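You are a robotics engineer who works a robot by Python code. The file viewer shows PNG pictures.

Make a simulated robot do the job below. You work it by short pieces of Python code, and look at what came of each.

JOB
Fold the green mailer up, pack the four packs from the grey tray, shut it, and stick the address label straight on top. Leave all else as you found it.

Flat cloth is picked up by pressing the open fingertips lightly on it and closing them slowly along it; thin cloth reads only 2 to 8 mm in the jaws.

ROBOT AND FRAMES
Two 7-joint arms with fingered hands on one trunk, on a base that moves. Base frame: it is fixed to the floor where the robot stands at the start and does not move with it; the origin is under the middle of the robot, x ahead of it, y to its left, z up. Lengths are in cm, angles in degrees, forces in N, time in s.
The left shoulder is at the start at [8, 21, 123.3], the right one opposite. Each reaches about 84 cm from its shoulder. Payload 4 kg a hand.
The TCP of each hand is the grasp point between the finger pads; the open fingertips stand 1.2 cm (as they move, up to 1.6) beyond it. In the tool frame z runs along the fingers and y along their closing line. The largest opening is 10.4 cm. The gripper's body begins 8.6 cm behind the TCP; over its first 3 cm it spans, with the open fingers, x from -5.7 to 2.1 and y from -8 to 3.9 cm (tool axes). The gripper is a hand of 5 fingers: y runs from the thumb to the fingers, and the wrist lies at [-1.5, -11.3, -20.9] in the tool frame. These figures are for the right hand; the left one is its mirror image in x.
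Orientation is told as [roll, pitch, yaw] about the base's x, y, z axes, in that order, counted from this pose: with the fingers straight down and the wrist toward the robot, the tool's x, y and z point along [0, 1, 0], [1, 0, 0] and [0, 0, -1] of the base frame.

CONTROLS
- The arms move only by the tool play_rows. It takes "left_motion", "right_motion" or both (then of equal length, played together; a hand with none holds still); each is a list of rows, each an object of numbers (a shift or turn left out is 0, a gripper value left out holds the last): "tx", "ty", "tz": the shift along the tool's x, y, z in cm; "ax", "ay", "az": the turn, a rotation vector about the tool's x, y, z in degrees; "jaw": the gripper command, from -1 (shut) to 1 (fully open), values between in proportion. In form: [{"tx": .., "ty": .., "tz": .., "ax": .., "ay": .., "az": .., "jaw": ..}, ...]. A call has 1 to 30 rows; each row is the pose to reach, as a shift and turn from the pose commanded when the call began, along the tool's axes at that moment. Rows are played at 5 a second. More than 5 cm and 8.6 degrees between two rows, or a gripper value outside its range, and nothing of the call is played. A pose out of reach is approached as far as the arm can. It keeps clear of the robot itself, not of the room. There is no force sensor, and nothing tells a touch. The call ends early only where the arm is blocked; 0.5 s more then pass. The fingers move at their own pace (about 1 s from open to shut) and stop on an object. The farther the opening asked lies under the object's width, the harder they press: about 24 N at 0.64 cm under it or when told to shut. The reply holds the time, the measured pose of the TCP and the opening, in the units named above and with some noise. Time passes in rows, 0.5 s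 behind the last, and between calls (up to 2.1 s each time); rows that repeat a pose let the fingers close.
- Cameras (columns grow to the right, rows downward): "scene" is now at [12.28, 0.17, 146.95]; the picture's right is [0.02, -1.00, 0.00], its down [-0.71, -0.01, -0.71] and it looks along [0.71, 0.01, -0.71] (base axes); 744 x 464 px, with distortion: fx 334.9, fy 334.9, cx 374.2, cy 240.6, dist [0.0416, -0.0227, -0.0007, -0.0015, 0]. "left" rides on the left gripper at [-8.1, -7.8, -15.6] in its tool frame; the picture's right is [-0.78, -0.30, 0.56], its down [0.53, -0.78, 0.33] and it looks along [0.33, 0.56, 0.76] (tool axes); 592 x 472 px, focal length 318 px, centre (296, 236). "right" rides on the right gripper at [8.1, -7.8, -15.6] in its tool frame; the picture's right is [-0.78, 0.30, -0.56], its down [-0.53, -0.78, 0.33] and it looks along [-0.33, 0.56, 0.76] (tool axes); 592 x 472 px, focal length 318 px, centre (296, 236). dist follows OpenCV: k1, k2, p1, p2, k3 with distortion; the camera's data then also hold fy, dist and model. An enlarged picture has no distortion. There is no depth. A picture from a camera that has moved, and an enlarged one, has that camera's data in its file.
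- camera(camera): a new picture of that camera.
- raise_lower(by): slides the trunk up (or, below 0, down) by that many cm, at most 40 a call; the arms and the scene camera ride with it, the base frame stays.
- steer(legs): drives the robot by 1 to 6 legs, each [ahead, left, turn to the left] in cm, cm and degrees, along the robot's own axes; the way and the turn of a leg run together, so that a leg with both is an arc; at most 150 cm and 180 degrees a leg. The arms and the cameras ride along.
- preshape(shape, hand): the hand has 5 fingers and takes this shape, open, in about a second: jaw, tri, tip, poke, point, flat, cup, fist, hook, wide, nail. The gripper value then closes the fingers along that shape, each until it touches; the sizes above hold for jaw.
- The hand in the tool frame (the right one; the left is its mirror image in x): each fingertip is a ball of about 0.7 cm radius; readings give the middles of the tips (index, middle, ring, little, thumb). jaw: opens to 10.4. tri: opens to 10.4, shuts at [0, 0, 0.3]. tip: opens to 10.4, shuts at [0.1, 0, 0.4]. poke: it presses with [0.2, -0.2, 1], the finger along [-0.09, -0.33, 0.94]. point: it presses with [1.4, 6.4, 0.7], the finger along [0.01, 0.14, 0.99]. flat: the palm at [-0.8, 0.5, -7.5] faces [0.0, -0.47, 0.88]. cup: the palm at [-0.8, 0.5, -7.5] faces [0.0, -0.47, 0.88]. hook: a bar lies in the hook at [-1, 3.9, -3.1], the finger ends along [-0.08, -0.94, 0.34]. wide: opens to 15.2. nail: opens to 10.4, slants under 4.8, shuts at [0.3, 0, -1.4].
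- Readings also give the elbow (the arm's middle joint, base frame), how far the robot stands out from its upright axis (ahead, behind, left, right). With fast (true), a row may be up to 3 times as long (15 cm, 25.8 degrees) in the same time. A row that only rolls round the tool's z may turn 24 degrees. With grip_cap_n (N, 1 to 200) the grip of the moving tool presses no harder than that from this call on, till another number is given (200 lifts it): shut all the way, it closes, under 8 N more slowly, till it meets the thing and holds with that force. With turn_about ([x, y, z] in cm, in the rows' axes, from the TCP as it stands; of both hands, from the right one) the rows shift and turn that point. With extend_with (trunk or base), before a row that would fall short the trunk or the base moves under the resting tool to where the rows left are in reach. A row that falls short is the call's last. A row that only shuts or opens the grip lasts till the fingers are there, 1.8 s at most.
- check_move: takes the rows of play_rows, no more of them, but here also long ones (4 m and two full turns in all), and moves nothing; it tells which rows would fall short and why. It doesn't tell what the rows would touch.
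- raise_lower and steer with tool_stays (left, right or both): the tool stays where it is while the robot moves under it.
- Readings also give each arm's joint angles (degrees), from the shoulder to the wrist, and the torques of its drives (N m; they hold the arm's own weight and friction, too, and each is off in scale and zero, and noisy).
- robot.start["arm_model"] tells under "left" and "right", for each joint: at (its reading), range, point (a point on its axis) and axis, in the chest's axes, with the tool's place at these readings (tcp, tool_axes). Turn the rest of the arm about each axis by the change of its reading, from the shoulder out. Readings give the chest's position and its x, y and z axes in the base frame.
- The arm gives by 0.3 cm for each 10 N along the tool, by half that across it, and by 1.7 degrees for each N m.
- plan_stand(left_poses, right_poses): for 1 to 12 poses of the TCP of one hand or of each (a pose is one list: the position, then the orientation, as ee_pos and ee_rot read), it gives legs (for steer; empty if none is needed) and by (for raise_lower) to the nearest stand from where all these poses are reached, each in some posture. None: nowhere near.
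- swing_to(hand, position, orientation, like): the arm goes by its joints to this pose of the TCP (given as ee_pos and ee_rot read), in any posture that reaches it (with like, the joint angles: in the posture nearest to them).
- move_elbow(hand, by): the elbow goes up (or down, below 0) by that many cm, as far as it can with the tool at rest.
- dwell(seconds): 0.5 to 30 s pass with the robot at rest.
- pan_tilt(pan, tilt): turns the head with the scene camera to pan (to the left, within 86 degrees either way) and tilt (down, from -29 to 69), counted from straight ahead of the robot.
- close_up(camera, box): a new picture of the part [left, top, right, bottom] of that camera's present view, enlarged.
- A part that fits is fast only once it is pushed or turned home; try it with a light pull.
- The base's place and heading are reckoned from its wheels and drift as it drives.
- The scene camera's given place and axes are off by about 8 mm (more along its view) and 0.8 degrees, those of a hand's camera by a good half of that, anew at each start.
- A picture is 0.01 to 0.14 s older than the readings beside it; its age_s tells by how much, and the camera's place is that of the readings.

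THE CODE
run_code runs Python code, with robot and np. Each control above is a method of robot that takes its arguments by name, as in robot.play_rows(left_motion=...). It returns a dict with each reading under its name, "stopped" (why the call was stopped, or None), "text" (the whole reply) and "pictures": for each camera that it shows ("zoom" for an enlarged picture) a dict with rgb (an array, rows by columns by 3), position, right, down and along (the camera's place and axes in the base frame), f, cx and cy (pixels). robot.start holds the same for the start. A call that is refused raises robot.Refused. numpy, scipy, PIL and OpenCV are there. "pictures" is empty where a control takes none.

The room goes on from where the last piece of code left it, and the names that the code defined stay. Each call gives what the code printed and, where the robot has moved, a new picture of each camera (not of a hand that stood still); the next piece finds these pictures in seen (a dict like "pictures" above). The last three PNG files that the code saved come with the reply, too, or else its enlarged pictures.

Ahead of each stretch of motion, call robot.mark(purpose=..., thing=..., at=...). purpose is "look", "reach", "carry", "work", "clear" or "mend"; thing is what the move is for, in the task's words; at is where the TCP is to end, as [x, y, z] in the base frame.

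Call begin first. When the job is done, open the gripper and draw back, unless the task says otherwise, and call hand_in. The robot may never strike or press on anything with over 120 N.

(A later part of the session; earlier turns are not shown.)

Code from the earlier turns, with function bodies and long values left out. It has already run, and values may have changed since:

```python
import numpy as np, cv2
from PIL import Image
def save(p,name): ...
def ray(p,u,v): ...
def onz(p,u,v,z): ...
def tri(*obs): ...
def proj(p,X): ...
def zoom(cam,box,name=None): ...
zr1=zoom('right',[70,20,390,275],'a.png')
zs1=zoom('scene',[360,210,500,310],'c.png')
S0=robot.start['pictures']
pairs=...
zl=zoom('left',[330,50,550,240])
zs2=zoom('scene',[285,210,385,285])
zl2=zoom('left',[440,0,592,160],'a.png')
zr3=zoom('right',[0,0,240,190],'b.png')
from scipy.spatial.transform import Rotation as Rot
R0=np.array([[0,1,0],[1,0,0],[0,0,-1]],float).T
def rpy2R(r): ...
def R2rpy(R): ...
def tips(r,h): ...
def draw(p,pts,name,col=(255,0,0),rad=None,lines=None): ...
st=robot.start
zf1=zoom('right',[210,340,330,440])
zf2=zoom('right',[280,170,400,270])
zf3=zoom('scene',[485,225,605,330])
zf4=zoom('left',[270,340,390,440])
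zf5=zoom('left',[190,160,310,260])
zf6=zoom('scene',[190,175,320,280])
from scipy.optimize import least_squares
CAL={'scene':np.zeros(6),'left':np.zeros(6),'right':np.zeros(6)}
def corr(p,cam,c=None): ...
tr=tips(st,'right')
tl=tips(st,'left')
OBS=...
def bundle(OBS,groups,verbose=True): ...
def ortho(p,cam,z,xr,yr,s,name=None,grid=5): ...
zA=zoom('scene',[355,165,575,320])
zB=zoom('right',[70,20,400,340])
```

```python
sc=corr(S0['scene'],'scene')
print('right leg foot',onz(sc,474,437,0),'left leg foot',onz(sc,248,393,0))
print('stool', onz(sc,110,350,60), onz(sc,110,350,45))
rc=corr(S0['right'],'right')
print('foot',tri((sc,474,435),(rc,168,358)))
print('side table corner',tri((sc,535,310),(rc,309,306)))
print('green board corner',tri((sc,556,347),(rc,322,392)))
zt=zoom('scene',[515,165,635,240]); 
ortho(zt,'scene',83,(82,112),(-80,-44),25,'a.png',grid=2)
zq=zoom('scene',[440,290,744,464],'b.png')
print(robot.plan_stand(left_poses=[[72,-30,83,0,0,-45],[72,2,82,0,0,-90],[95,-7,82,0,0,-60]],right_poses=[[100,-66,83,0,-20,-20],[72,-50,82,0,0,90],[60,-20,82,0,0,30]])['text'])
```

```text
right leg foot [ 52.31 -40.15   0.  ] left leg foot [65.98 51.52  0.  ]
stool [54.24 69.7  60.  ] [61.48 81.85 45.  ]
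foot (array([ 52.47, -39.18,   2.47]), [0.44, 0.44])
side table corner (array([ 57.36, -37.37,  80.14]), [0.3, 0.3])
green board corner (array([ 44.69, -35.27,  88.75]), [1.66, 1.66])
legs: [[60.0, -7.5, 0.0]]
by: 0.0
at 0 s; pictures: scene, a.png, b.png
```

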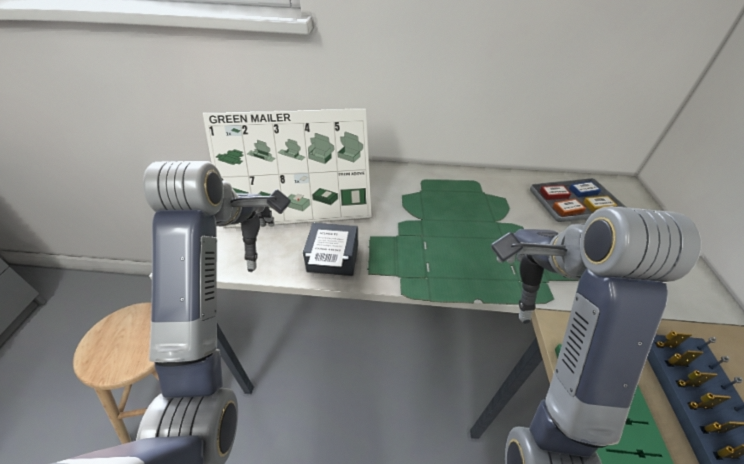

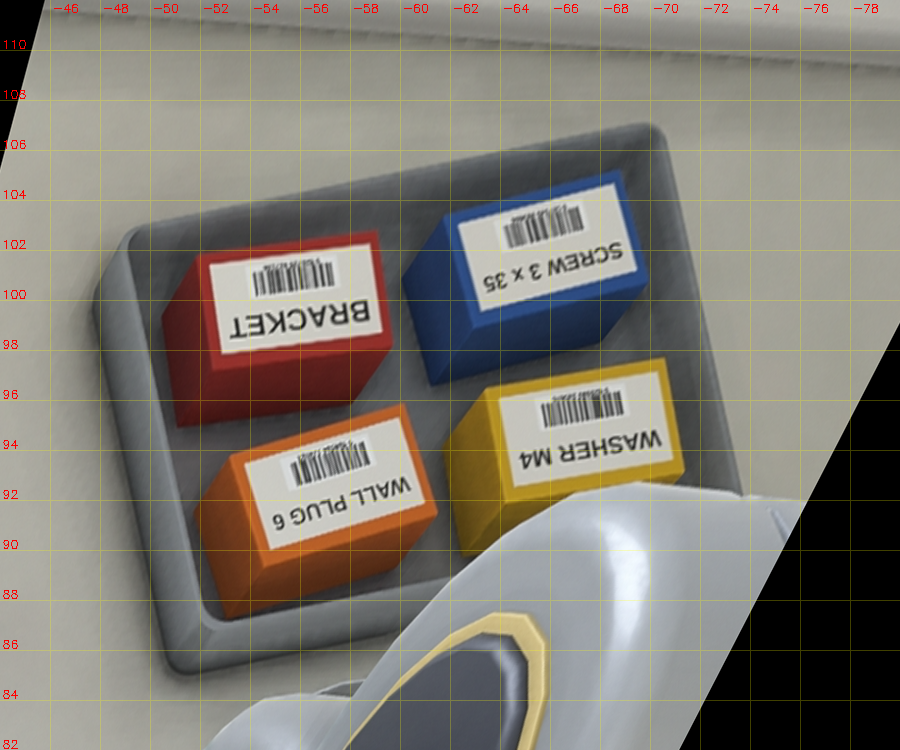

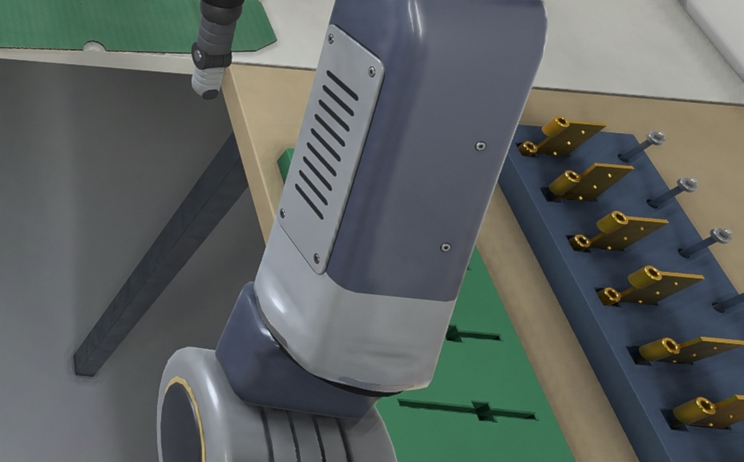

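```python
AM=robot.start['arm_model']
def fk(h,q,full=False):
    m=AM[h];R=np.eye(3);t=np.zeros(3);pts=[];axs=[]
    for a,p,q0,qi in zip(m['axis'],m['point'],m['at'],q):
        a=np.array(a);a=a/np.linalg.norm(a);p=np.array(p)
        pts.append(R@p+t);axs.append(R@a)
        Ri=Rot.from_rotvec(a*np.radians(qi-q0)).as_matrix()
        t=R@(p-Ri@p)+t;R=R@Ri
    pos=R@np.array(m['tcp'])+t;Rt=R@np.array(m['tool_axes']).T
    return (pos,Rt,np.array(pts),np.array(axs)) if full else (pos,Rt)
def ik(h,pos,R,stand,q0=None,iters=150):
    X,Y,hd,Z=stand;Rc=Rot.from_euler('z',hd,degrees=True).as_matrix();c=np.array([X+0.29,Y,Z])
    p=Rc.T@(np.array(pos)-c);Rr=Rc.T@R
    rg=np.array(AM[h]['range']);q=np.array(AM[h]['at'] if q0 is None else q0,float);mid=rg.mean(1);half=(rg[:,1]-rg[:,0])/2
    for it in range(iters):
        pp,RR,pts,axs=fk(h,q,True)
        e=np.concatenate([p-pp,20*Rot.from_matrix(Rr@RR.T).as_rotvec()])
        J=np.concatenate([np.cross(axs,pp-pts).T,20*axs.T])
        Jp=J.T@np.linalg.inv(J@J.T+4*np.eye(6))
        g=-((q-mid)/half)**5*0.15*(it<iters-25)
        dq=Jp@e+(np.eye(7)-np.linalg.pinv(J)@J)@g
        dq*=min(1,0.25/np.abs(dq).max())
        q=np.clip(q+np.degrees(dq),rg[:,0]+1,rg[:,1]-1)
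    pp,RR,pts,axs=fk(h,q,True)
    return q,np.linalg.norm(p-pp)+20*np.linalg.norm(Rot.from_matrix(Rr@RR.T).as_rotvec()),Rc@pts[3]+c
def ori(yaw=0,pitch=0,roll=0):
    # yaw about vertical; pitch>0: fingers swing toward the tool's +y (wrist sinks); roll about the closing line
    return Rot.from_euler('z',yaw,degrees=True).as_matrix()@Rot.from_euler('y',-pitch,degrees=True).as_matrix()@Rot.from_euler('x',roll,degrees=True).as_matrix()@R0
tests=[('right',[97,-38,81],ori(0,0)),('right',[97,-38,81],ori(0,-15)),('right',[72,-38,99],ori(0,20)),('right',[72,-48,82],ori(90,0)),('right',[72,-46,85],ori(90,35)),('right',[72,-35,84],ori(90,0)),('right',[62,-22,84],ori(20,35)),
('right',[102,-65,82],ori(10,15)),('right',[72,-24,83],ori(0,0)),('right',[72,-13,86],ori(90,0)),
('left',[72,-24,81],ori(-45,0)),('left',[72,-24,81],ori(-90,0)),('left',[72,-13,84],ori(-90,0)),('left',[72,-34,85],ori(-90,0)),('left',[72,-34,85],ori(-45,10)),('left',[72,0,82],ori(-90,0)),('left',[64,11,88],ori(0,70))]
for stand in [(28,-3,0,123.4),(30,-3,-15,123.4),(32,-3,-20,123.4),(35,-3,-15,123.4)]:
    print(stand)
    for h,p,R in tests:
        q,e,el=ik(h,p,R,stand);print(' ',h,p,R2rpy(R).round(),'err %.1f'%e,q.round(),el.round())
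```

```text
(28, -3, 0, 123.4)
  right [97, -38, 81] [0. 0. 0.] err 0.0 [ 16.  51.   5.  33.  11. -50. -25.] [ 57. -30. 103.]
  right [97, -38, 81] [ 0. 15.  0.] err 8.0 [ 16.  73.   3.   3.   4. -48. -19.] [ 63. -32. 113.]
  right [72, -38, 99] [  0. -20.   0.] err 0.0 [ 32.   9.   9. 122.  33. -84. -30.] [ 38. -25.  93.]
  right [72, -48, 82] [ 0.  0. 90.] err 0.0 [  63.   61.  -71.   38.   90.  -95. -118.] [ 46. -48. 108.]
  right [72, -46, 85] [  0. -35.  90.] err 22.4 [  47.   77.   -9.    3.   52. -113. -147.] [ 55. -45. 115.]
  right [72, -35, 84] [ 0.  0. 90.] err 0.0 [ 68.  56. -81.  68.  92. -86. -94.] [ 43. -48. 106.]
  right [62, -22, 84] [ -0. -35.  20.] err 0.0 [ 22. -39.   9. 112.  86. -48. -97.] [ 17. -16. 101.]
  right [102, -65, 82] [ -0. -15.  10.] err 49.5 [  50.   87.   25.    3.   43.  -32. -100.] [ 56. -46. 120.]
  right [72, -24, 83] [0. 0. 0.] err 0.0 [  3.  -3.   0. 109.   2. -69.  -4.] [ 32. -24.  94.]
  right [72, -13, 86] [ 0.  0. 90.] err 0.0 [ 46.  41. -71.  86.  72. -82. -62.] [ 48. -39. 100.]
  left [72, -24, 81] [  0.   0. -45.] err 0.0 [-34.  34. -25.  64.   6. -59.  14.] [49. 10. 98.]
  left [72, -24, 81] [  0.   0. -90.] err 0.0 [-27.  44. -29.  49.  47. -62. -49.] [ 54.  10. 101.]
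  left [72, -13, 84] [  0.   0. -90.] err 0.0 [ -3.  35. -41.  72.  50. -75. -49.] [52. 19. 98.]
  left [72, -34, 85] [  0.   0. -90.] err 0.0 [-43.  62. -23.  23.  47. -56. -49.] [ 55.   1. 108.]
  left [72, -34, 85] [  0. -10. -45.] err 0.0 [-44.  44. -29.  51.  -0. -49.  28.] [ 51.   5. 101.]
  left [72, 0, 82] [  0.   0. -90.] err 0.0 [ 24.  28. -50.  80.  55. -82. -64.] [47. 25. 96.]
  left [64, 11, 88] [  0. -70.   0.] err 0.0 [  6. -39. -12.  90.   2.  55.  -9.] [ 16.  16. 101.]
(30, -3, -15, 123.4)
  right [97, -38, 81] [0. 0. 0.] err 0.0 [ -0.  63.  -1.  12.  15. -39. -23.] [ 57. -32. 108.]
  right [97, -38, 81] [ 0. 15.  0.] err 24.6 [ -2.  81.  -1.   3.   9. -42. -18.] [ 61. -32. 117.]
  right [72, -38, 99] [  0. -20.   0.] err 0.0 [ 19.  13.  -1. 118.  28. -80. -25.] [ 36. -28.  94.]
  right [72, -48, 82] [ 0.  0. 90.] err 0.0 [  38.   62.  -61.   28.   84.  -96. -120.] [ 47. -47. 108.]
  right [72, -46, 85] [  0. -35.  90.] err 28.1 [  28.   81.   -9.    3.   55. -109. -147.] [ 54. -45. 117.]
  right [72, -35, 84] [ 0.  0. 90.] err 0.0 [ 44.  57. -77.  60.  92. -86. -94.] [ 44. -48. 107.]
  right [62, -22, 84] [ -0. -35.  20.] err 0.0 [ -5. -34.   8. 110.  82. -37. -88.] [ 14. -22. 100.]
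  right [102, -65, 82] [ -0. -15.  10.] err 54.1 [  32.   89.   23.    3.   49.  -29. -102.] [ 53. -47. 121.]
  right [72, -24, 83] [0. 0. 0.] err 0.0 [ -7.   4.  -8. 102.   1. -70.   0.] [ 32. -26.  93.]
  right [72, -13, 86] [ 0.  0. 90.] err 0.0 [ 22.  46. -68.  77.  75. -79. -63.] [ 48. -40. 102.]
  left [72, -24, 81] [  0.   0. -45.] err 0.0 [-25.  20. -19.  81.  -3. -64.  15.] [50. 10. 95.]
  left [72, -24, 81] [  0.   0. -90.] err 0.0 [-10.  29. -28.  71.  37. -68. -42.] [55. 11. 96.]
  left [72, -13, 84] [  0.   0. -90.] err 0.0 [ 12.  19. -33.  91.  39. -83. -50.] [51. 16. 95.]
  left [72, -34, 85] [  0.   0. -90.] err 0.0 [-24.  45. -27.  54.  38. -64. -33.] [ 59.   3. 101.]
  left [72, -34, 85] [  0. -10. -45.] err 0.0 [-34.  31. -22.  70. -10. -57.  30.] [53.  5. 97.]
  left [72, 0, 82] [  0.   0. -90.] err 0.0 [ 29.   8. -24.  97.  40. -95. -73.] [45. 17. 93.]
  left [64, 11, 88] [  0. -70.   0.] err 0.0 [ 18. -50.  -5.  91.  -1.  65.  -4.] [ 19.  14. 106.]
(32, -3, -20, 123.4)
  right [97, -38, 81] [0. 0. 0.] err 0.0 [ -5.  62.  -3.  12.  16. -40. -22.] [ 57. -32. 108.]
  right [97, -38, 81] [ 0. 15.  0.] err 24.3 [ -7.  81.  -3.   3.  10. -42. -18.] [ 61. -32. 117.]
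  right [72, -38, 99] [  0. -20.   0.] err 0.0 [ 16.  12.  -3. 118.  28. -79. -24.] [ 36. -28.  94.]
  right [72, -48, 82] [ 0.  0. 90.] err 0.0 [  33.   62.  -62.   28.   85.  -95. -120.] [ 47. -47. 108.]
  right [72, -46, 85] [  0. -35.  90.] err 27.6 [  23.   81.  -11.    3.   56. -109. -147.] [ 54. -45. 117.]
  right [72, -35, 84] [ 0.  0. 90.] err 0.0 [ 39.  57. -77.  61.  93. -86. -94.] [ 44. -48. 107.]
  right [62, -22, 84] [ -0. -35.  20.] err 0.0 [ -8. -34.   7. 110.  82. -38. -89.] [ 14. -21. 100.]
  right [102, -65, 82] [ -0. -15.  10.] err 53.9 [  27.   89.   22.    3.   51.  -29. -103.] [ 53. -47. 121.]
  right [72, -24, 83] [0. 0. 0.] err 0.0 [-10.   4. -10. 103.   1. -70.   1.] [ 32. -26.  93.]
  right [72, -13, 86] [ 0.  0. 90.] err 0.0 [ 17.  46. -69.  77.  75. -78. -63.] [ 48. -40. 102.]
  left [72, -24, 81] [  0.   0. -45.] err 0.0 [-23.  15. -18.  88.  -6. -66.  18.] [51. 11. 94.]
  left [72, -24, 81] [  0.   0. -90.] err 0.0 [ -7.  22. -25.  80.  33. -71. -40.] [56. 11. 95.]
  left [72, -13, 84] [  0.   0. -90.] err 0.0 [ 11.  11. -24.  98.  34. -86. -52.] [51. 14. 94.]
  left [72, -34, 85] [  0.   0. -90.] err 0.0 [-19.  39. -27.  64.  34. -66. -29.] [61.  4. 99.]
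  left [72, -34, 85] [  0. -10. -45.] err 0.0 [-33.  26. -20.  77. -14. -60.  32.] [54.  5. 96.]
  left [72, 0, 82] [  0.   0. -90.] err 0.0 [ 17.   1.  -3. 104.  37. -98. -77.] [45. 14. 93.]
  left [64, 11, 88] [  0. -70.   0.] err 0.0 [ 26. -55.  -2.  90.  -5.  71.   2.] [ 21.  11. 108.]
(35, -3, -15, 123.4)
  right [97, -38, 81] [0. 0. 0.] err 0.0 [  2.  46.  -2.  41.  14. -52. -20.] [ 57. -31. 101.]
  right [97, -38, 81] [ 0. 15.  0.] err 0.0 [ -0.  65.  -2.  12.   9. -56. -17.] [ 63. -32. 109.]
  right [72, -38, 99] [  0. -20.   0.] err 0.0 [ 20.   6.   5. 126.  33. -83. -29.] [ 38. -26.  93.]
  right [72, -48, 82] [ 0.  0. 90.] err 0.0 [  52.   61.  -78.   45.   95.  -93. -115.] [ 45. -50. 108.]
  right [72, -46, 85] [  0. -35.  90.] err 14.9 [  32.   71.  -18.    3.   62. -114. -145.] [ 56. -46. 112.]
  right [72, -35, 84] [ 0.  0. 90.] err 0.0 [ 56.  56. -85.  73.  93. -84. -91.] [ 44. -49. 107.]
  right [62, -22, 84] [ -0. -35.  20.] err 0.0 [  12.  -43.    6.  113.   86.  -50. -100.] [ 18. -15. 103.]
  right [102, -65, 82] [ -0. -15.  10.] err 45.0 [  33.   85.   20.    3.   48.  -34. -101.] [ 58. -47. 119.]
  right [72, -24, 83] [0. 0. 0.] err 0.0 [ -6.  -6.  -8. 112.   0. -69.  -1.] [ 32. -25.  94.]
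  right [72, -13, 86] [ 0.  0. 90.] err 0.0 [ 32.  40. -74.  89.  71. -81. -59.] [ 49. -40. 100.]
  left [72, -24, 81] [  0.   0. -45.] err 0.0 [-28.  15. -22.  87.  -7. -67.  22.] [53. 12. 94.]
  left [72, -24, 81] [  0.   0. -90.] err 0.0 [-13.  22. -28.  80.  32. -69. -37.] [57. 12. 95.]
  left [72, -13, 84] [  0.   0. -90.] err 0.0 [  3.  10. -25. 100.  33. -84. -49.] [52. 15. 94.]
  left [72, -34, 85] [  0.   0. -90.] err 0.0 [-25.  40. -30.  64.  34. -65. -25.] [63.  5. 99.]
  left [72, -34, 85] [  0. -10. -45.] err 0.0 [-38.  28. -25.  75. -15. -61.  36.] [56.  6. 96.]
  left [72, 0, 82] [  0.   0. -90.] err 0.0 [  6.  -2.   0. 106.  37. -96. -74.] [45. 16. 94.]
  left [64, 11, 88] [  0. -70.   0.] err 0.0 [ 14. -56.  -6.  90.   2.  73.  -6.] [ 22.  16. 108.]
at 0 s; pictures: none, as the robot has not moved
```

```python
robot.mark(purpose='look',thing='floor and green mailer',at=[46.5,-22.3,102.9])
r=robot.pan_tilt(pan=-17,tilt=62); print(r['text'])
```

```text
clock: 1.2
left_ee_pos: [57.43, 22.31, 99.41]
left_ee_rot: [0.0, 0.2, 0.0]
left_gripper_width: 10.35
left_shape: jaw
left_fingertips: [[-0.61, 5.73, 0.24], [1.13, 5.96, 0.35], [2.75, 5.99, -0.04], [4.36, 5.71, -1.9], [0.01, -5.92, 0.17]]
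left_joint angles: [5.0, 38.8, -0.8, 93.9, 3.1, -95.7, -2.9]
left_joint torques: [0.05, 11.0, 0.74, 4.59, 0.1, 0.87, -0.01]
left_elbow: [25.08, 22.43, 98.72]
right_ee_pos: [46.49, -22.27, 102.97]
right_ee_rot: [0.0, 0.1, -0.1]
right_gripper_width: 10.39
right_shape: jaw
right_fingertips: [[0.56, 5.79, 0.32], [-1.2, 5.92, 0.38], [-2.81, 5.92, 0.04], [-4.22, 5.57, -1.89], [-0.02, -5.86, 0.2]]
right_joint angles: [4.9, 32.0, 1.1, 119.0, 3.3, -114.0, -3.7]
right_joint torques: [-0.24, 9.36, 0.74, 2.64, 0.0, 1.04, -0.01]
right_elbow: [21.99, -22.28, 96.73]
trunk travel left (down, up): [-60.8, 23.2]
robot x, y, heading: [-0.26, 0.12, 0.1]
stands out: [65.1, 27.0, 28.7, 28.5]
chest position: [0.28, -0.07, 123.4]
chest axes: [[1.0, 0.0, -0.0026], [0.0, 1.0, 0.0], [0.0026, 0.0, 1.0]]
head pan, tilt: [-17.1, 62.0]
at 1 s; pictures: scene
```

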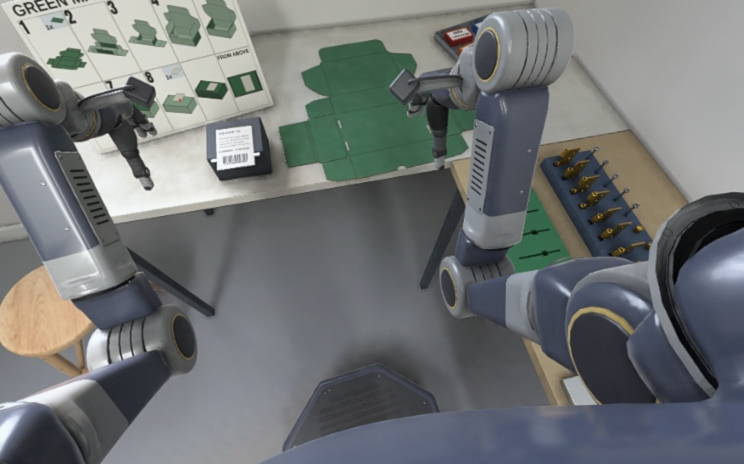

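```python
p=corr(seen['scene'],'scene'); print(p['position'])
for z in (15,25,35):
    print(z,[onz(p,u,v,z)[:2] for u,v in [(322,380),(378,363),(283,447),(436,393)]])
print('edge',[onz(p,u,v,80.1) for u,v in [(450,163),(523,340),(550,403)]])
print('leg',onz(p,424,287,0),onz(p,210,314,0),onz(p,209,213,0))
print(tri((p,556,158),(sc,671,336)))
S1=seen['scene']
zoom('scene',[400,100,700,300],'a.png');
```

```text
[ 10.12  -2.2  143.48]
15 [array([25.92, 10.27]), array([ 25.72, -10.3 ]), array([10.01, 26.42]), array([ 10.65, -26.9 ])]
25 [array([24.69,  9.3 ]), array([24.51, -9.66]), array([10.01, 24.19]), array([ 10.61, -24.97])]
35 [array([23.46,  8.33]), array([23.3 , -9.03]), array([10.02, 21.97]), array([ 10.57, -23.05])]
edge [array([ 57.06, -36.26,  80.1 ]), array([ 14.22, -33.11,  80.1 ]), array([  3.59, -32.46,  80.1 ])]
leg [ 52.72 -40.48   0.  ] [66.91 51.73  0.  ] [118.88  48.8    0.  ]
(array([ 41.26, -47.25,  96.69]), [0.82, 0.82])
at 1 s; pictures: a.png
```

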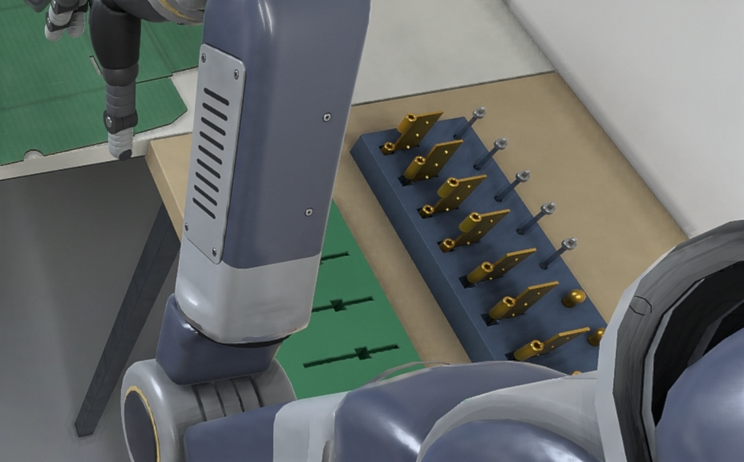

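```python
from scipy.interpolate import PchipInterpolator
from scipy.spatial.transform import Slerp
LAST=r
CMD={}
def meas(r,h): return np.array(r[h+'_ee_pos'],float),rpy2R(r[h+'_ee_rot'])
def sync(r,hs=('left','right')):
    for h in hs: CMD[h]=meas(r,h)
sync(r)
def J(op,full=10.4): return float(np.clip(op/full*2-1,-1,1))
def ang(Ra,Rb): return np.degrees(np.linalg.norm(Rot.from_matrix(Ra.T@Rb).as_rotvec()))
def curve(start,wps,v=4.0,w=7.0,ease=True,n=None):
    """wps: (pos,R[,jaw]); smooth path, returns rows (pos,R,jaw)"""
    P=[np.array(start[0],float)]+[np.array(a[0],float) for a in wps];Rs=[start[1]]+[a[1] for a in wps]
    js=[None]+[(a[2] if len(a)>2 else None) for a in wps]
    d=np.array([max(np.linalg.norm(P[i+1]-P[i])/v,ang(Rs[i],Rs[i+1])/w,1e-3) for i in range(len(wps))]);T=np.r_[0,np.cumsum(d)]
    f=PchipInterpolator(T,np.array(P));s=Slerp(T,Rot.from_matrix(np.array(Rs)))
    N=n or max(1,int(np.ceil(T[-1]*(1.15 if ease else 1)+(1 if ease else -1e-6))))
    while True:
        u=np.arange(1,N+1)/N
        if ease and N>3:
            sp=np.minimum(1,np.minimum(np.arange(1,N+1),np.arange(N,0,-1))/2.5);u=np.cumsum(sp)/sp.sum()
        t=np.clip(u*T[-1],0,T[-1]);out=[(f(ti),s(ti).as_matrix(),js[min(len(wps),max(1,np.searchsorted(T,ti-1e-9)))]) for ti in t]
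        pr=[start]+out
        if all(np.linalg.norm(pr[i+1][0]-pr[i][0])<4.9 and ang(pr[i][1],pr[i+1][1])<8.4 for i in range(N)): return out
        N+=1
def torows(start,poses):
    p0,R0_=start[:2];rows=[]
    for a in poses:
        t=R0_.T@(np.array(a[0])-p0);rv=np.degrees(Rot.from_matrix(R0_.T@a[1]).as_rotvec())
        d=dict(zip(['tx','ty','tz','ax','ay','az'],[round(float(x),3) for x in np.r_[t,rv]]))
        if len(a)>2 and a[2] is not None: d['jaw']=float(a[2])
        rows.append(d)
    return rows
def show(r,hs=('left','right')):
    print('t',r['clock'],'stopped',r['stopped'],'chest z',r['chest position'][2])
    for h in hs:
        p,R=meas(r,h)
        print(' ',h,p,r[h+'_ee_rot'],'err',p-CMD[h][0],'%.1fdeg'%ang(R,CMD[h][1]),'w',r[h+'_gripper_width'],'elbow',r[h+'_elbow'],'q',r[h+'_joint angles'])
def play(left=None,right=None,**kw):
    global LAST
    M={h:list(m) for h,m in (('left',left),('right',right)) if m}
    N=max(len(m) for m in M.values())
    for h in M: M[h]+= [M[h][-1]]*(N-len(M[h]))
    k=int(np.ceil(N/30));cuts=np.linspace(0,N,k+1).round().astype(int)
    for a,b in zip(cuts[:-1],cuts[1:]):
        r=robot.play_rows(**{h+'_motion':torows(CMD[h],M[h][a:b]) for h in M},**kw);LAST=r
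        if r['stopped']:
            print(r['text']);sync(r,list(M));break
        for h in M: CMD[h]=(np.array(M[h][b-1][0],float),M[h][b-1][1])
    show(r,list(M));return r
def check(left=None,right=None):
    M={h:list(m) for h,m in (('left',left),('right',right)) if m}
    N=max(len(m) for m in M.values())
    for h in M: M[h]+= [M[h][-1]]*(N-len(M[h]))
    idx=np.unique(np.linspace(0,N-1,min(N,30)).round().astype(int))
    print(robot.check_move(**{h+'_motion':torows(CMD[h],[M[h][i] for i in idx]) for h in M})['text'])
L=curve(CMD['left'],[([43,5,98],ori(-38,0))])
check(left=L);print(len(L))
print(ik('left',[43,5,98],ori(-38,0),(0,0,0,123.4)))
```

```text
every row is in reach
left fingertips at the last pose, as now bent (base frame): [[47.1, 1.1, 97.7], [48.2, 2.3, 97.6], [49.3, 3.6, 98.0], [50.0, 5.0, 99.9], [38.2, 8.7, 97.8]]
8
(array([ 24.63,  31.89, -49.55, 115.82,  29.53, -95.97,   4.62]), np.float64(3.352941098687163e-14), array([20.8 , 28.53, 97.31]))
at 1 s; pictures: scene
```

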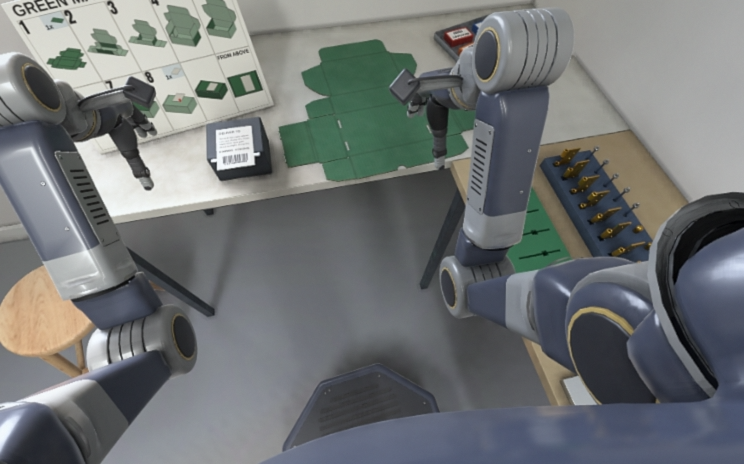

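```python
robot.mark(purpose='reach',thing='green mailer',at=[73,-14,98])
L=curve(CMD['left'],[([39,4,98],ori(-38,0))])
r=play(left=L)
r=robot.steer(legs=[[35.7,-5.3,-12]]); print(r['text']); sync(r)
```

```text
t 4.2 stopped None chest z 123.23
  left [38.84  4.28 97.95] [0.2, -0.3, -38.1] err [-0.16  0.28 -0.05] 0.4deg w 10.35 elbow [15.37, 20.3, 93.97] q [-9.9, 17.9, -12.6, 124.2, 13.0, -104.6, -7.6]
clock: 7.2
left_ee_pos: [73.89, -12.88, 97.93]
left_ee_rot: [0.4, -0.2, -50.0]
left_gripper_width: 10.35
left_shape: jaw
left_fingertips: [[-0.61, 5.73, 0.24], [1.13, 5.96, 0.35], [2.75, 5.99, -0.04], [4.36, 5.71, -1.9], [0.01, -5.92, 0.17]]
left_joint angles: [-9.9, 17.9, -12.6, 124.2, 13.0, -104.6, -7.6]
left_joint torques: [0.12, 6.12, 0.8, 4.13, 0.11, 0.81, -0.02]
left_elbow: [53.88, 8.02, 94.23]
right_ee_pos: [75.94, -40.19, 102.75]
right_ee_rot: [0.0, 0.2, -11.8]
right_gripper_width: 10.39
right_shape: jaw
right_fingertips: [[0.56, 5.79, 0.32], [-1.2, 5.92, 0.38], [-2.81, 5.92, 0.04], [-4.22, 5.57, -1.89], [-0.02, -5.86, 0.2]]
right_joint angles: [4.9, 31.9, 1.1, 118.8, 3.3, -113.8, -3.7]
right_joint torques: [-0.3, 9.76, 0.49, 3.32, 0.03, 0.91, 0.0]
right_elbow: [51.96, -35.17, 96.64]
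trunk travel left (down, up): [-60.8, 23.2]
robot x, y, heading: [35.04, -8.6, -11.8]
stands out: [54.2, 27.0, 28.4, 28.5]
chest position: [35.21, -9.03, 123.32]
chest axes: [[0.9789, -0.2045, -0.0027], [0.2045, 0.9789, 0.0004], [0.0026, -0.0009, 1.0]]
head pan, tilt: [-17.1, 62.0]
at 7 s; pictures: scene, right, left
```

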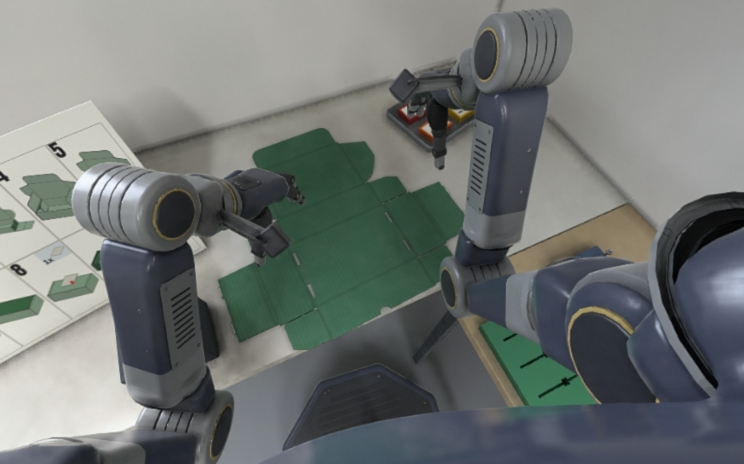

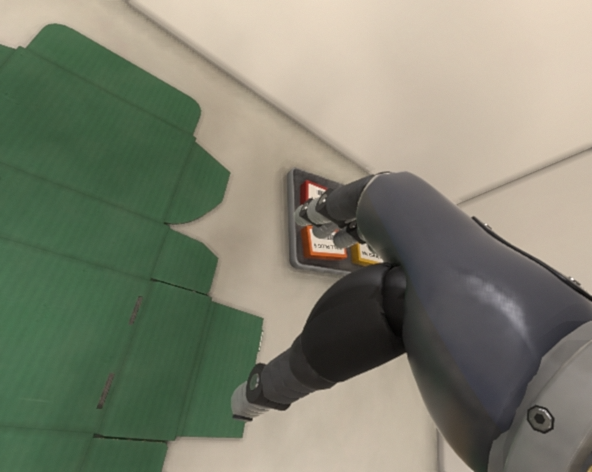

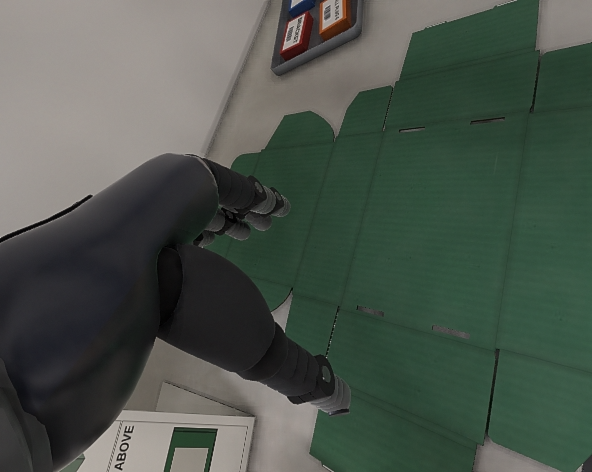

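```python
S2=dict(seen);r2=r
robot.mark(purpose='reach',thing='green mailer',at=[66,-14,82])
r=robot.preshape(shape='flat',hand='left'); print(r['left_fingertips'])
r=robot.preshape(shape='nail',hand='right'); print(r['right_fingertips'],r['right_gripper_width']);LAST=r
z1=zoom('scene',[210,115,480,360]);ortho(z1,'scene',80.4,(52,112),(-58,8),16,'a.png')
z2=robot.camera(camera='right')['pictures']['right'];ortho(z2,'right',80.4,(52,112),(-58,8),16,'b.png')
z3=robot.camera(camera='left')['pictures']['left'];ortho(z3,'left',80.4,(52,112),(-58,8),16,'c.png');
```

```text
[[-1.07, 9.3, -2.1], [1.09, 10.07, -1.43], [3.19, 9.26, -1.75], [5.44, 7.26, -3.28], [-4.7, 5.19, -4.56]]
[[0.05, 5.78, 0.3], [-0.92, -0.38, -4.47], [-2.43, -0.66, -5.37], [-3.7, -0.9, -5.63], [-0.02, -5.86, 0.2]] 10.38
at 9 s; pictures: scene, left, a.png, b.png, c.png
```

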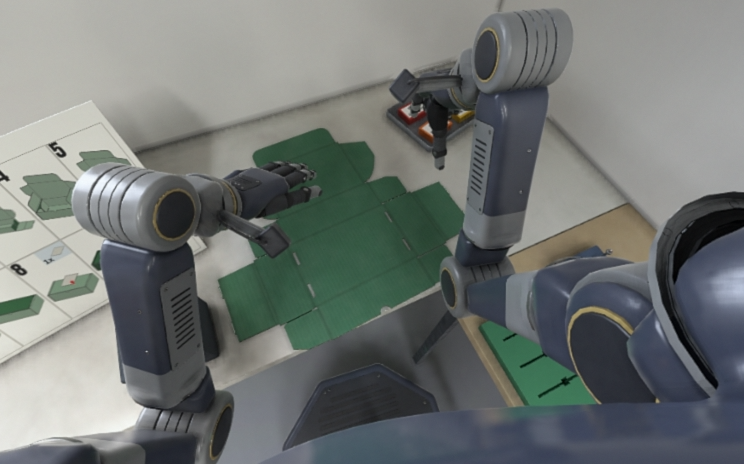

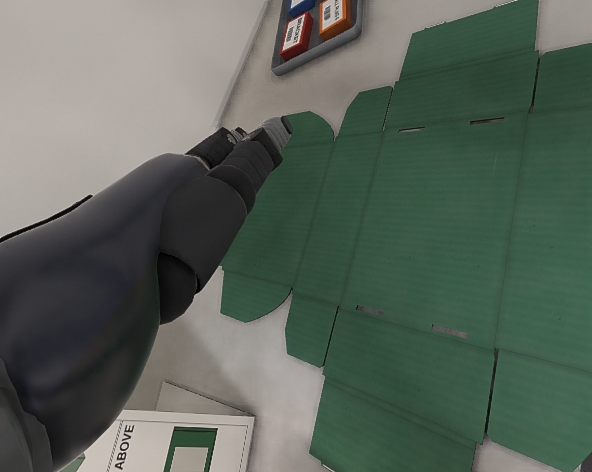

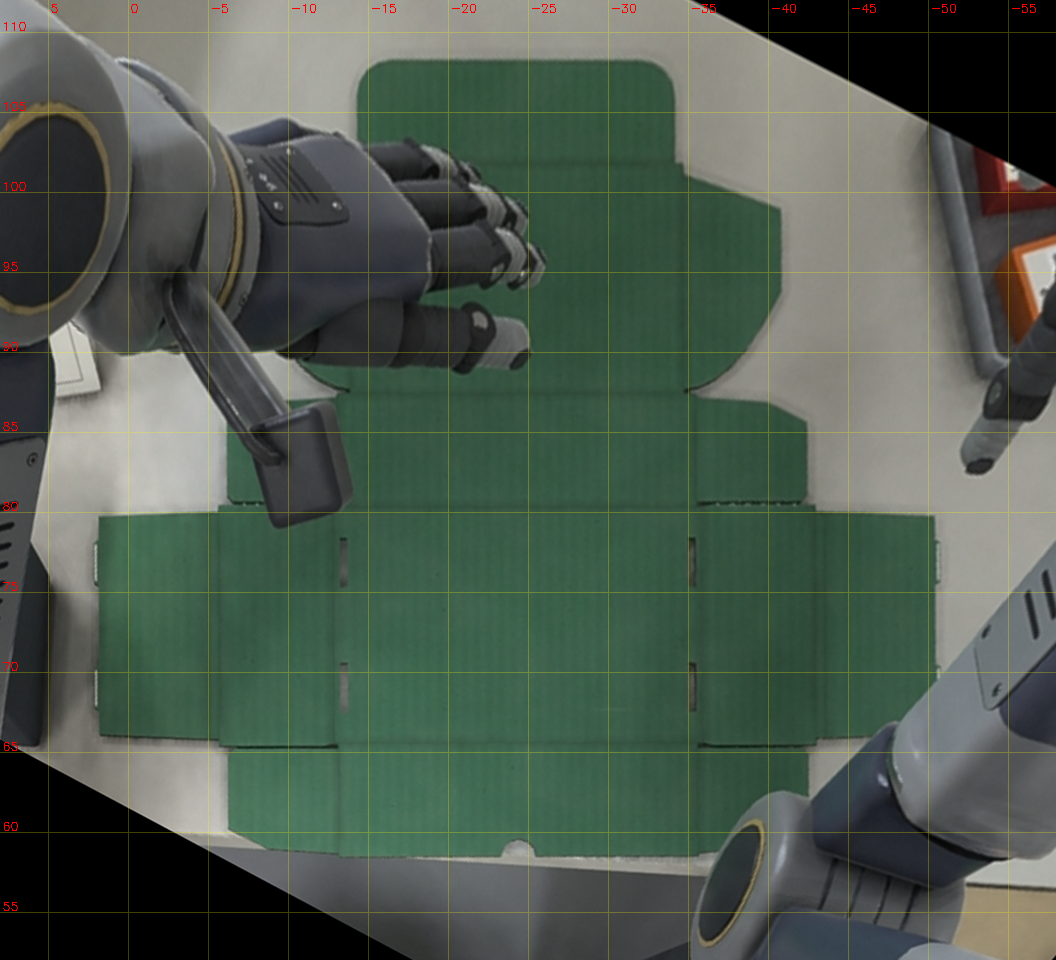

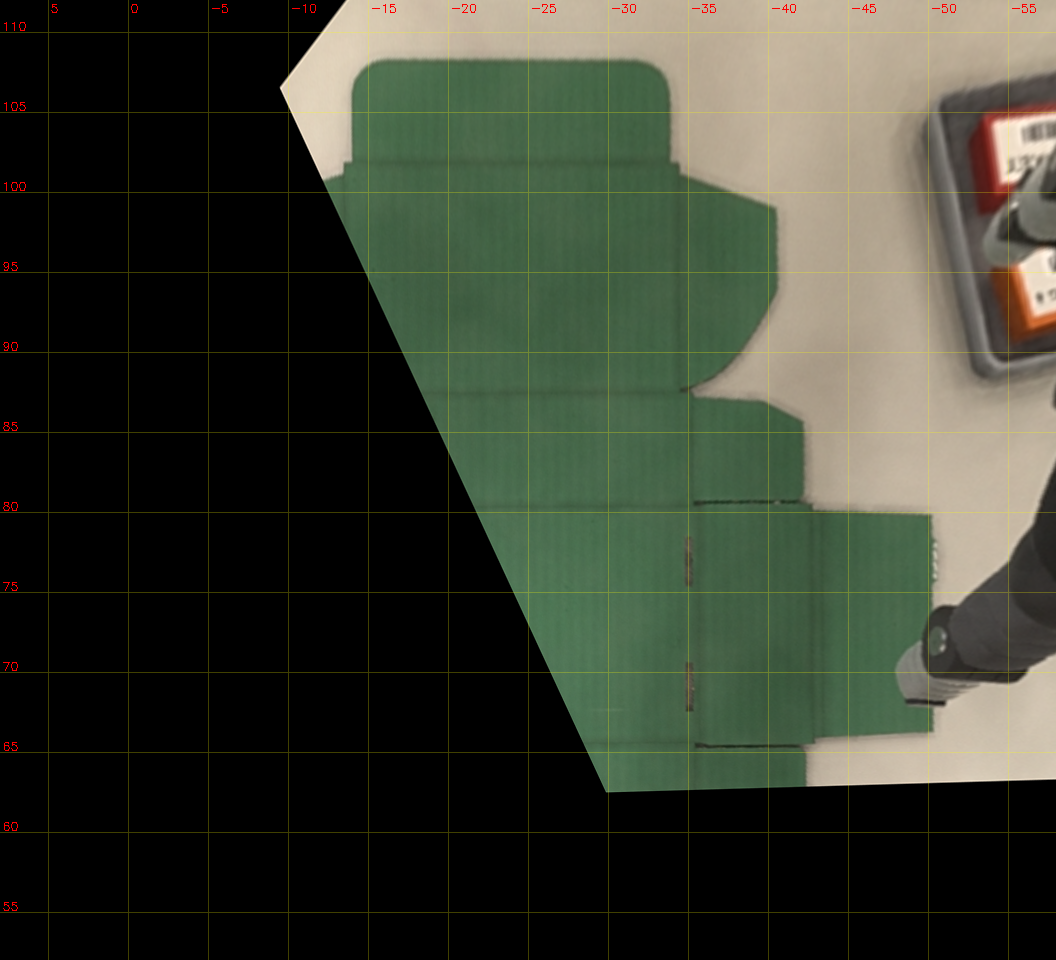

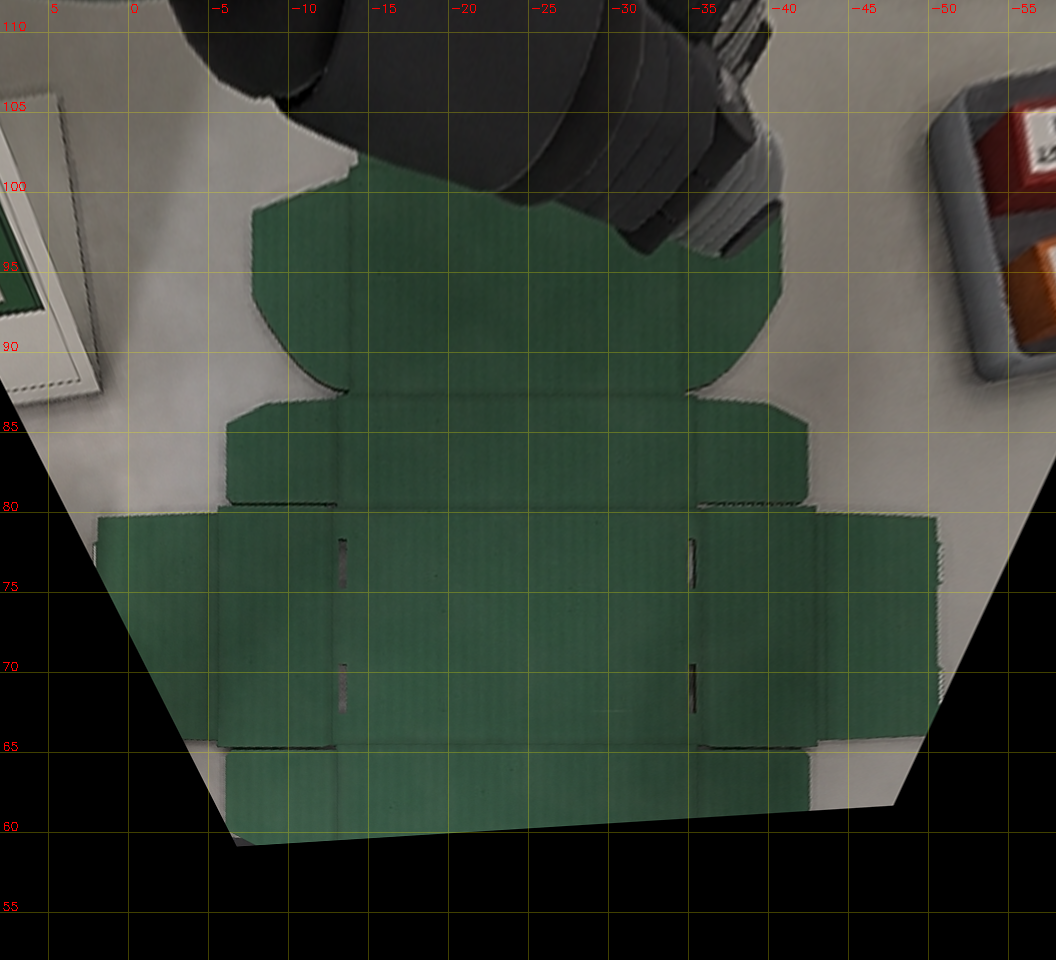

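```python
def at(tip,target,R,jaw=None): return (np.array(target,float)-R@np.array(tip,float),R,jaw)
def rt(R,axis,deg): return R@Rot.from_euler(axis,deg,degrees=True).as_matrix()
LF=np.array(LAST['left_fingertips'])
RL=rt(ori(-50,0),'y',-8.7); print((LF@RL.T))
hold_tip=(LF[1]+LF[2])/2
L=curve(CMD['left'],[at(hold_tip,[72.5,-24,82.3],RL)])
Rr=curve(CMD['right'],[([92,-38,92],ori(-10,-6),J(4)),([98,-37.5,84],ori(-10,-10),J(4))])
check(left=L,right=Rr);print(len(L),len(Rr),L[-1][0])
ST=(35,-9,-11.8,123.3)
print(ik('left',*L[-1][:2],ST,LAST['left_joint angles']),ik('right',[98,-37.5,81],ori(-10,-10),ST))
```

```text
[[ 5.57 -7.83  2.57]
 [ 7.75 -7.35  1.74]
 [ 9.06 -5.2   1.92]
 [ 9.27 -1.86  2.37]
 [ 1.02 -6.43  5.24]]
every row is in reach
left fingertips at the last pose, as now bent (base frame): [[69.6, -25.6, 83.1], [71.8, -25.0, 82.2], [73.0, -23.0, 82.4], [73.2, -19.5, 82.9], [65.0, -24.2, 85.8]]
right fingertips at the last pose, as now bent (base frame): [[103.5, -38.4, 82.9], [98.1, -38.4, 88.7], [97.6, -40.0, 89.6], [97.3, -41.2, 89.9], [92.1, -36.5, 85.0]]
7 10 [ 64.09 -17.73  80.47]
(array([-16.98, -13.65, -17.72, 111.26,   6.91, -61.99,  -3.61]), np.float64(1.8409889087020668e-14), array([39.63, 14.81, 94.61])) (array([ -3.72,  51.14,  -2.72,  36.03,   0.3 , -60.34,   4.04]), np.float64(4.4150436295751946e-14), array([ 60.43, -34.35, 103.01]))
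at 9 s; pictures: scene
```

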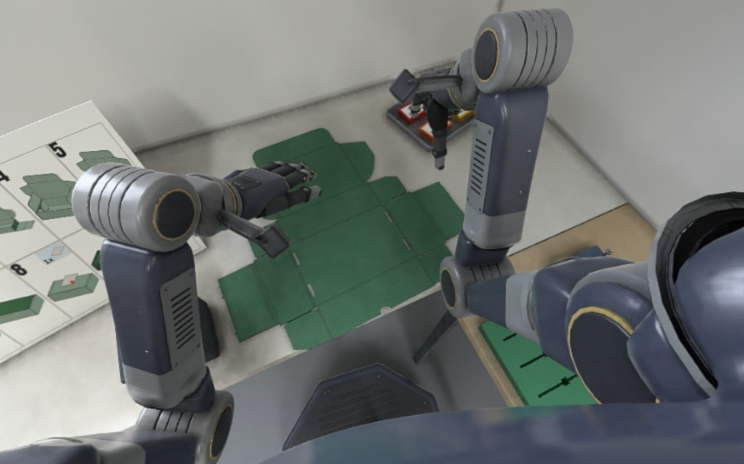

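```python
print(LF)
roll=-np.degrees(np.arctan2(LF[1,2]-LF[2,2],LF[2,0]-LF[1,0]));print(roll)
RL=rt(ori(-50,0),'y',max(roll,-12))
L=curve(CMD['left'],[at(hold_tip,[72.5,-24,82.0],RL)],n=10)
robot.mark(purpose='reach',thing='green mailer lid',at=[98,-37.5,84])
r=play(left=L,right=Rr)
print(r['left_fingertips'],r['right_fingertips']);print(tips(r,'left'),tips(r,'right'))
za=zoom('right',[240,200,360,300],'a.png')
zb=zoom('scene',[330,110,430,190],'b.png')
```

```text
[[-1.15  9.58 -2.42]
 [ 0.94 10.61 -1.9 ]
 [ 3.27  9.81 -2.44]
 [ 5.48  7.38 -3.24]
 [-4.1   5.58 -4.67]]
-13.04848306828667
t 12.2 stopped None chest z 123.22
  left [ 63.81 -17.83  80.41] [-12.0, 0.0, -50.0] err [-0.2  -0.04  0.09] 0.0deg w 9.59 elbow [38.74, 14.64, 94.75] q [-14.5, -14.2, -17.5, 111.1, 11.6, -61.8, -6.3]
  right [ 97.71 -37.5   84.14] [0.1, 9.8, -9.8] err [-0.29  0.    0.14] 0.3deg w 4.07 elbow [60.13, -34.45, 102.8] q [-3.5, 51.0, -2.4, 43.0, 0.4, -66.8, 3.5]
[[-1.15, 9.58, -2.42], [0.94, 10.61, -1.9], [3.27, 9.81, -2.44], [5.48, 7.38, -3.24], [-3.93, 5.58, -4.7]] [[0.17, 2.75, -1.36], [-0.87, -0.45, -4.74], [-2.46, -0.7, -5.48], [-3.62, -0.77, -6.2], [0.12, -2.91, -1.5]]
[[ 69.49 -25.57  83.02]
 [ 71.64 -25.11  82.07]
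 [ 72.95 -22.96  82.12]
 [ 73.18 -19.6   82.44]
 [ 65.2  -23.95  85.82]] [[100.64 -37.84  85.01]
 [ 97.92 -38.43  88.89]
 [ 97.53 -39.97  89.65]
 [ 97.38 -41.13  90.37]
 [ 95.16 -36.94  86.11]]
at 12 s; pictures: scene, right, left, a.png, b.png
```

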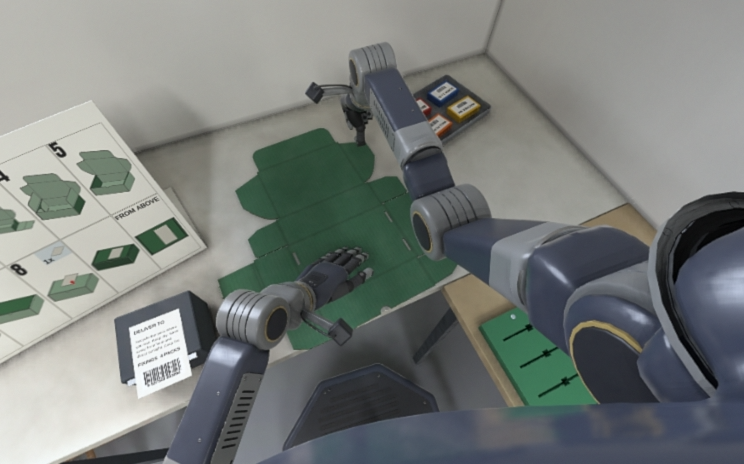

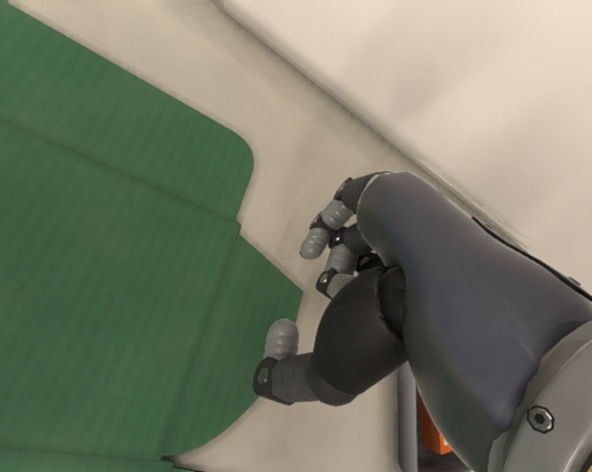

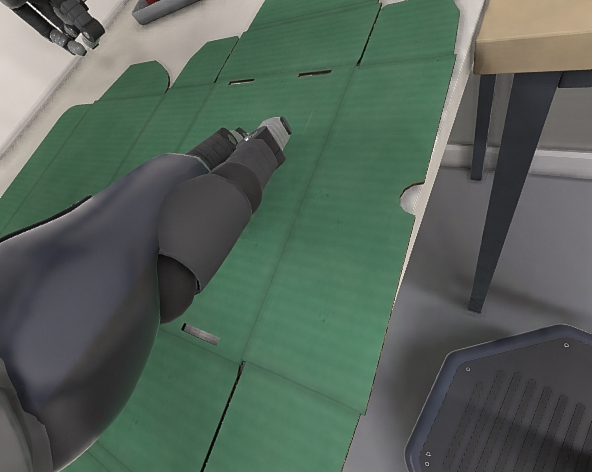

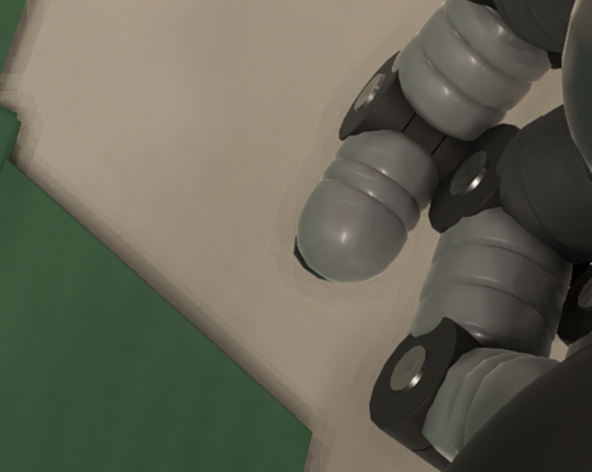

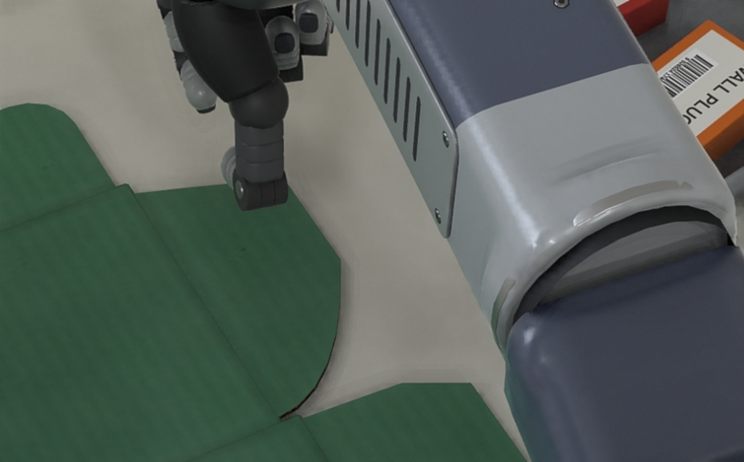

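```python
r3=r;S3=dict(seen)
zc=zoom('left',[25,0,115,72]);draw(corr(zc,'left'),tips(r,'right')[[0,4]],'a.png',rad=0.7)
zd=zoom('right',[230,290,350,410]);draw(corr(zd,'right'),tips(r,'right')[[4]],'b.png',rad=0.7)
ztray=zoom('scene',[400,65,510,150],'c.png')
```

```text
at 12 s; pictures: a.png, b.png, c.png
```

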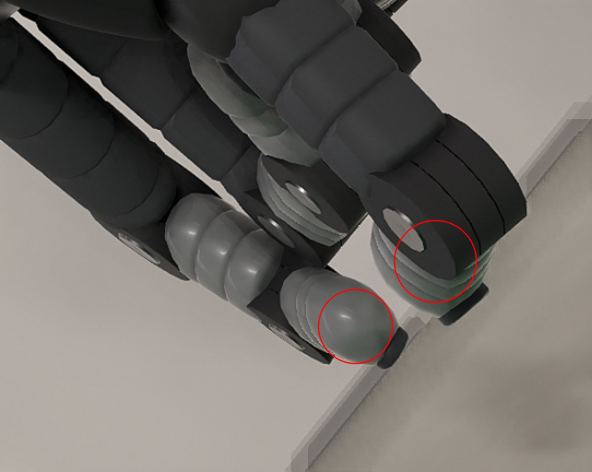

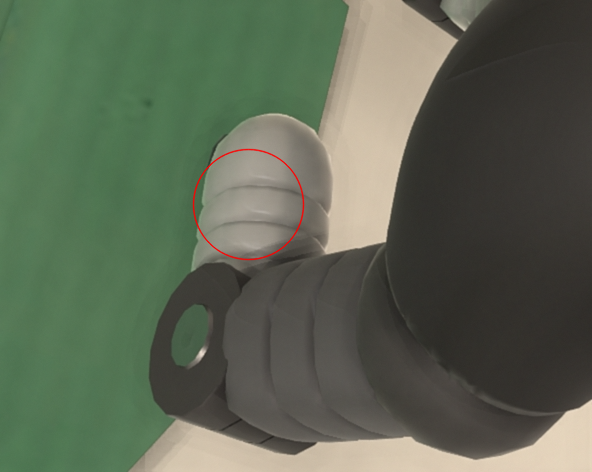

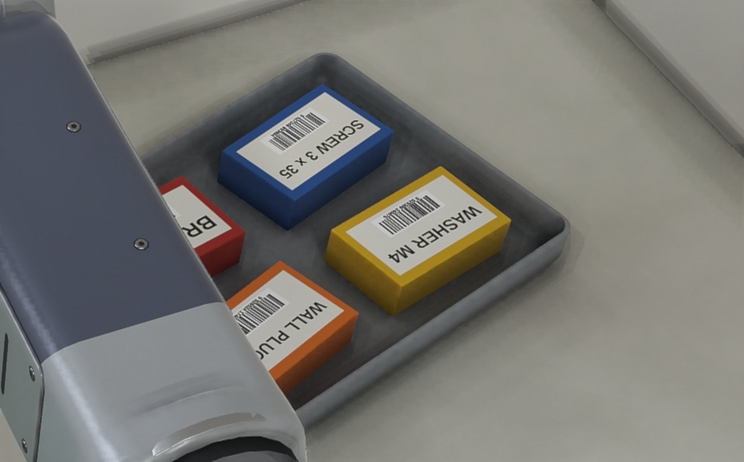

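```python
sync(r3)
RN=np.array(r3['right_fingertips']);RR=ori(-19,-12)
robot.mark(purpose='reach',thing='green mailer lid',at=[98.5,-37.5,80.8])
L=curve(CMD['left'],[at(hold_tip,[72.3,-24,80.75],RL)],n=5)
Rr=curve(CMD['right'],[at(RN[0],[101.3,-38.3,81.6],RR)],n=5)
r=play(left=L,right=Rr)
print(r['left_fingertips'],r['right_fingertips']);print(tips(r,'left'),tips(r,'right'));print(r['left_joint torques'],r3['left_joint torques'])
zc=zoom('left',[30,5,130,85]);draw(corr(zc,'left'),tips(r,'right')[[0,4]],'a.png',rad=0.7)
za=zoom('right',[240,200,360,300],'b.png')
```

```text
t 13.7 stopped None chest z 123.22
  left [ 64.02 -17.79  79.03] [-11.8, -0.4, -50.0] err [ 0.21  0.   -0.04] 0.4deg w 9.59 elbow [38.8, 14.9, 94.7] q [-14.5, -14.7, -17.1, 108.7, 12.2, -58.8, -7.7]
  right [ 98.66 -37.54  80.78] [-0.4, 12.1, -19.2] err [ 0.23 -0.05 -0.06] 0.4deg w 4.07 elbow [61.73, -34.08, 104.13] q [-5.2, 54.9, -2.7, 30.3, -4.8, -60.9, 15.9]
[[-1.15, 9.58, -2.42], [1.04, 10.61, -2.1], [3.24, 9.83, -2.53], [5.41, 7.23, -3.12], [-3.93, 5.58, -4.7]] [[0.17, 2.75, -1.36], [-0.87, -0.45, -4.74], [-2.46, -0.7, -5.48], [-3.62, -0.77, -6.2], [0.12, -2.91, -1.5]]
[[ 69.68 -25.52  81.7 ]
 [ 71.94 -24.98  80.95]
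 [ 73.16 -22.94  80.91]
 [ 73.2  -19.5   81.03]
 [ 65.37 -23.89  84.47]] [[101.53 -38.35  81.53]
 [ 98.91 -38.51  85.51]
 [ 98.31 -39.98  86.3 ]
 [ 98.01 -41.1   87.03]
 [ 96.31 -36.58  82.86]]
[0.18, 0.89, 0.32, 5.27, 0.22, 0.68, -0.05] [0.05, 2.06, -0.15, 6.26, 0.39, 0.9, -0.09]
at 14 s; pictures: scene, right, left, a.png, b.png
```

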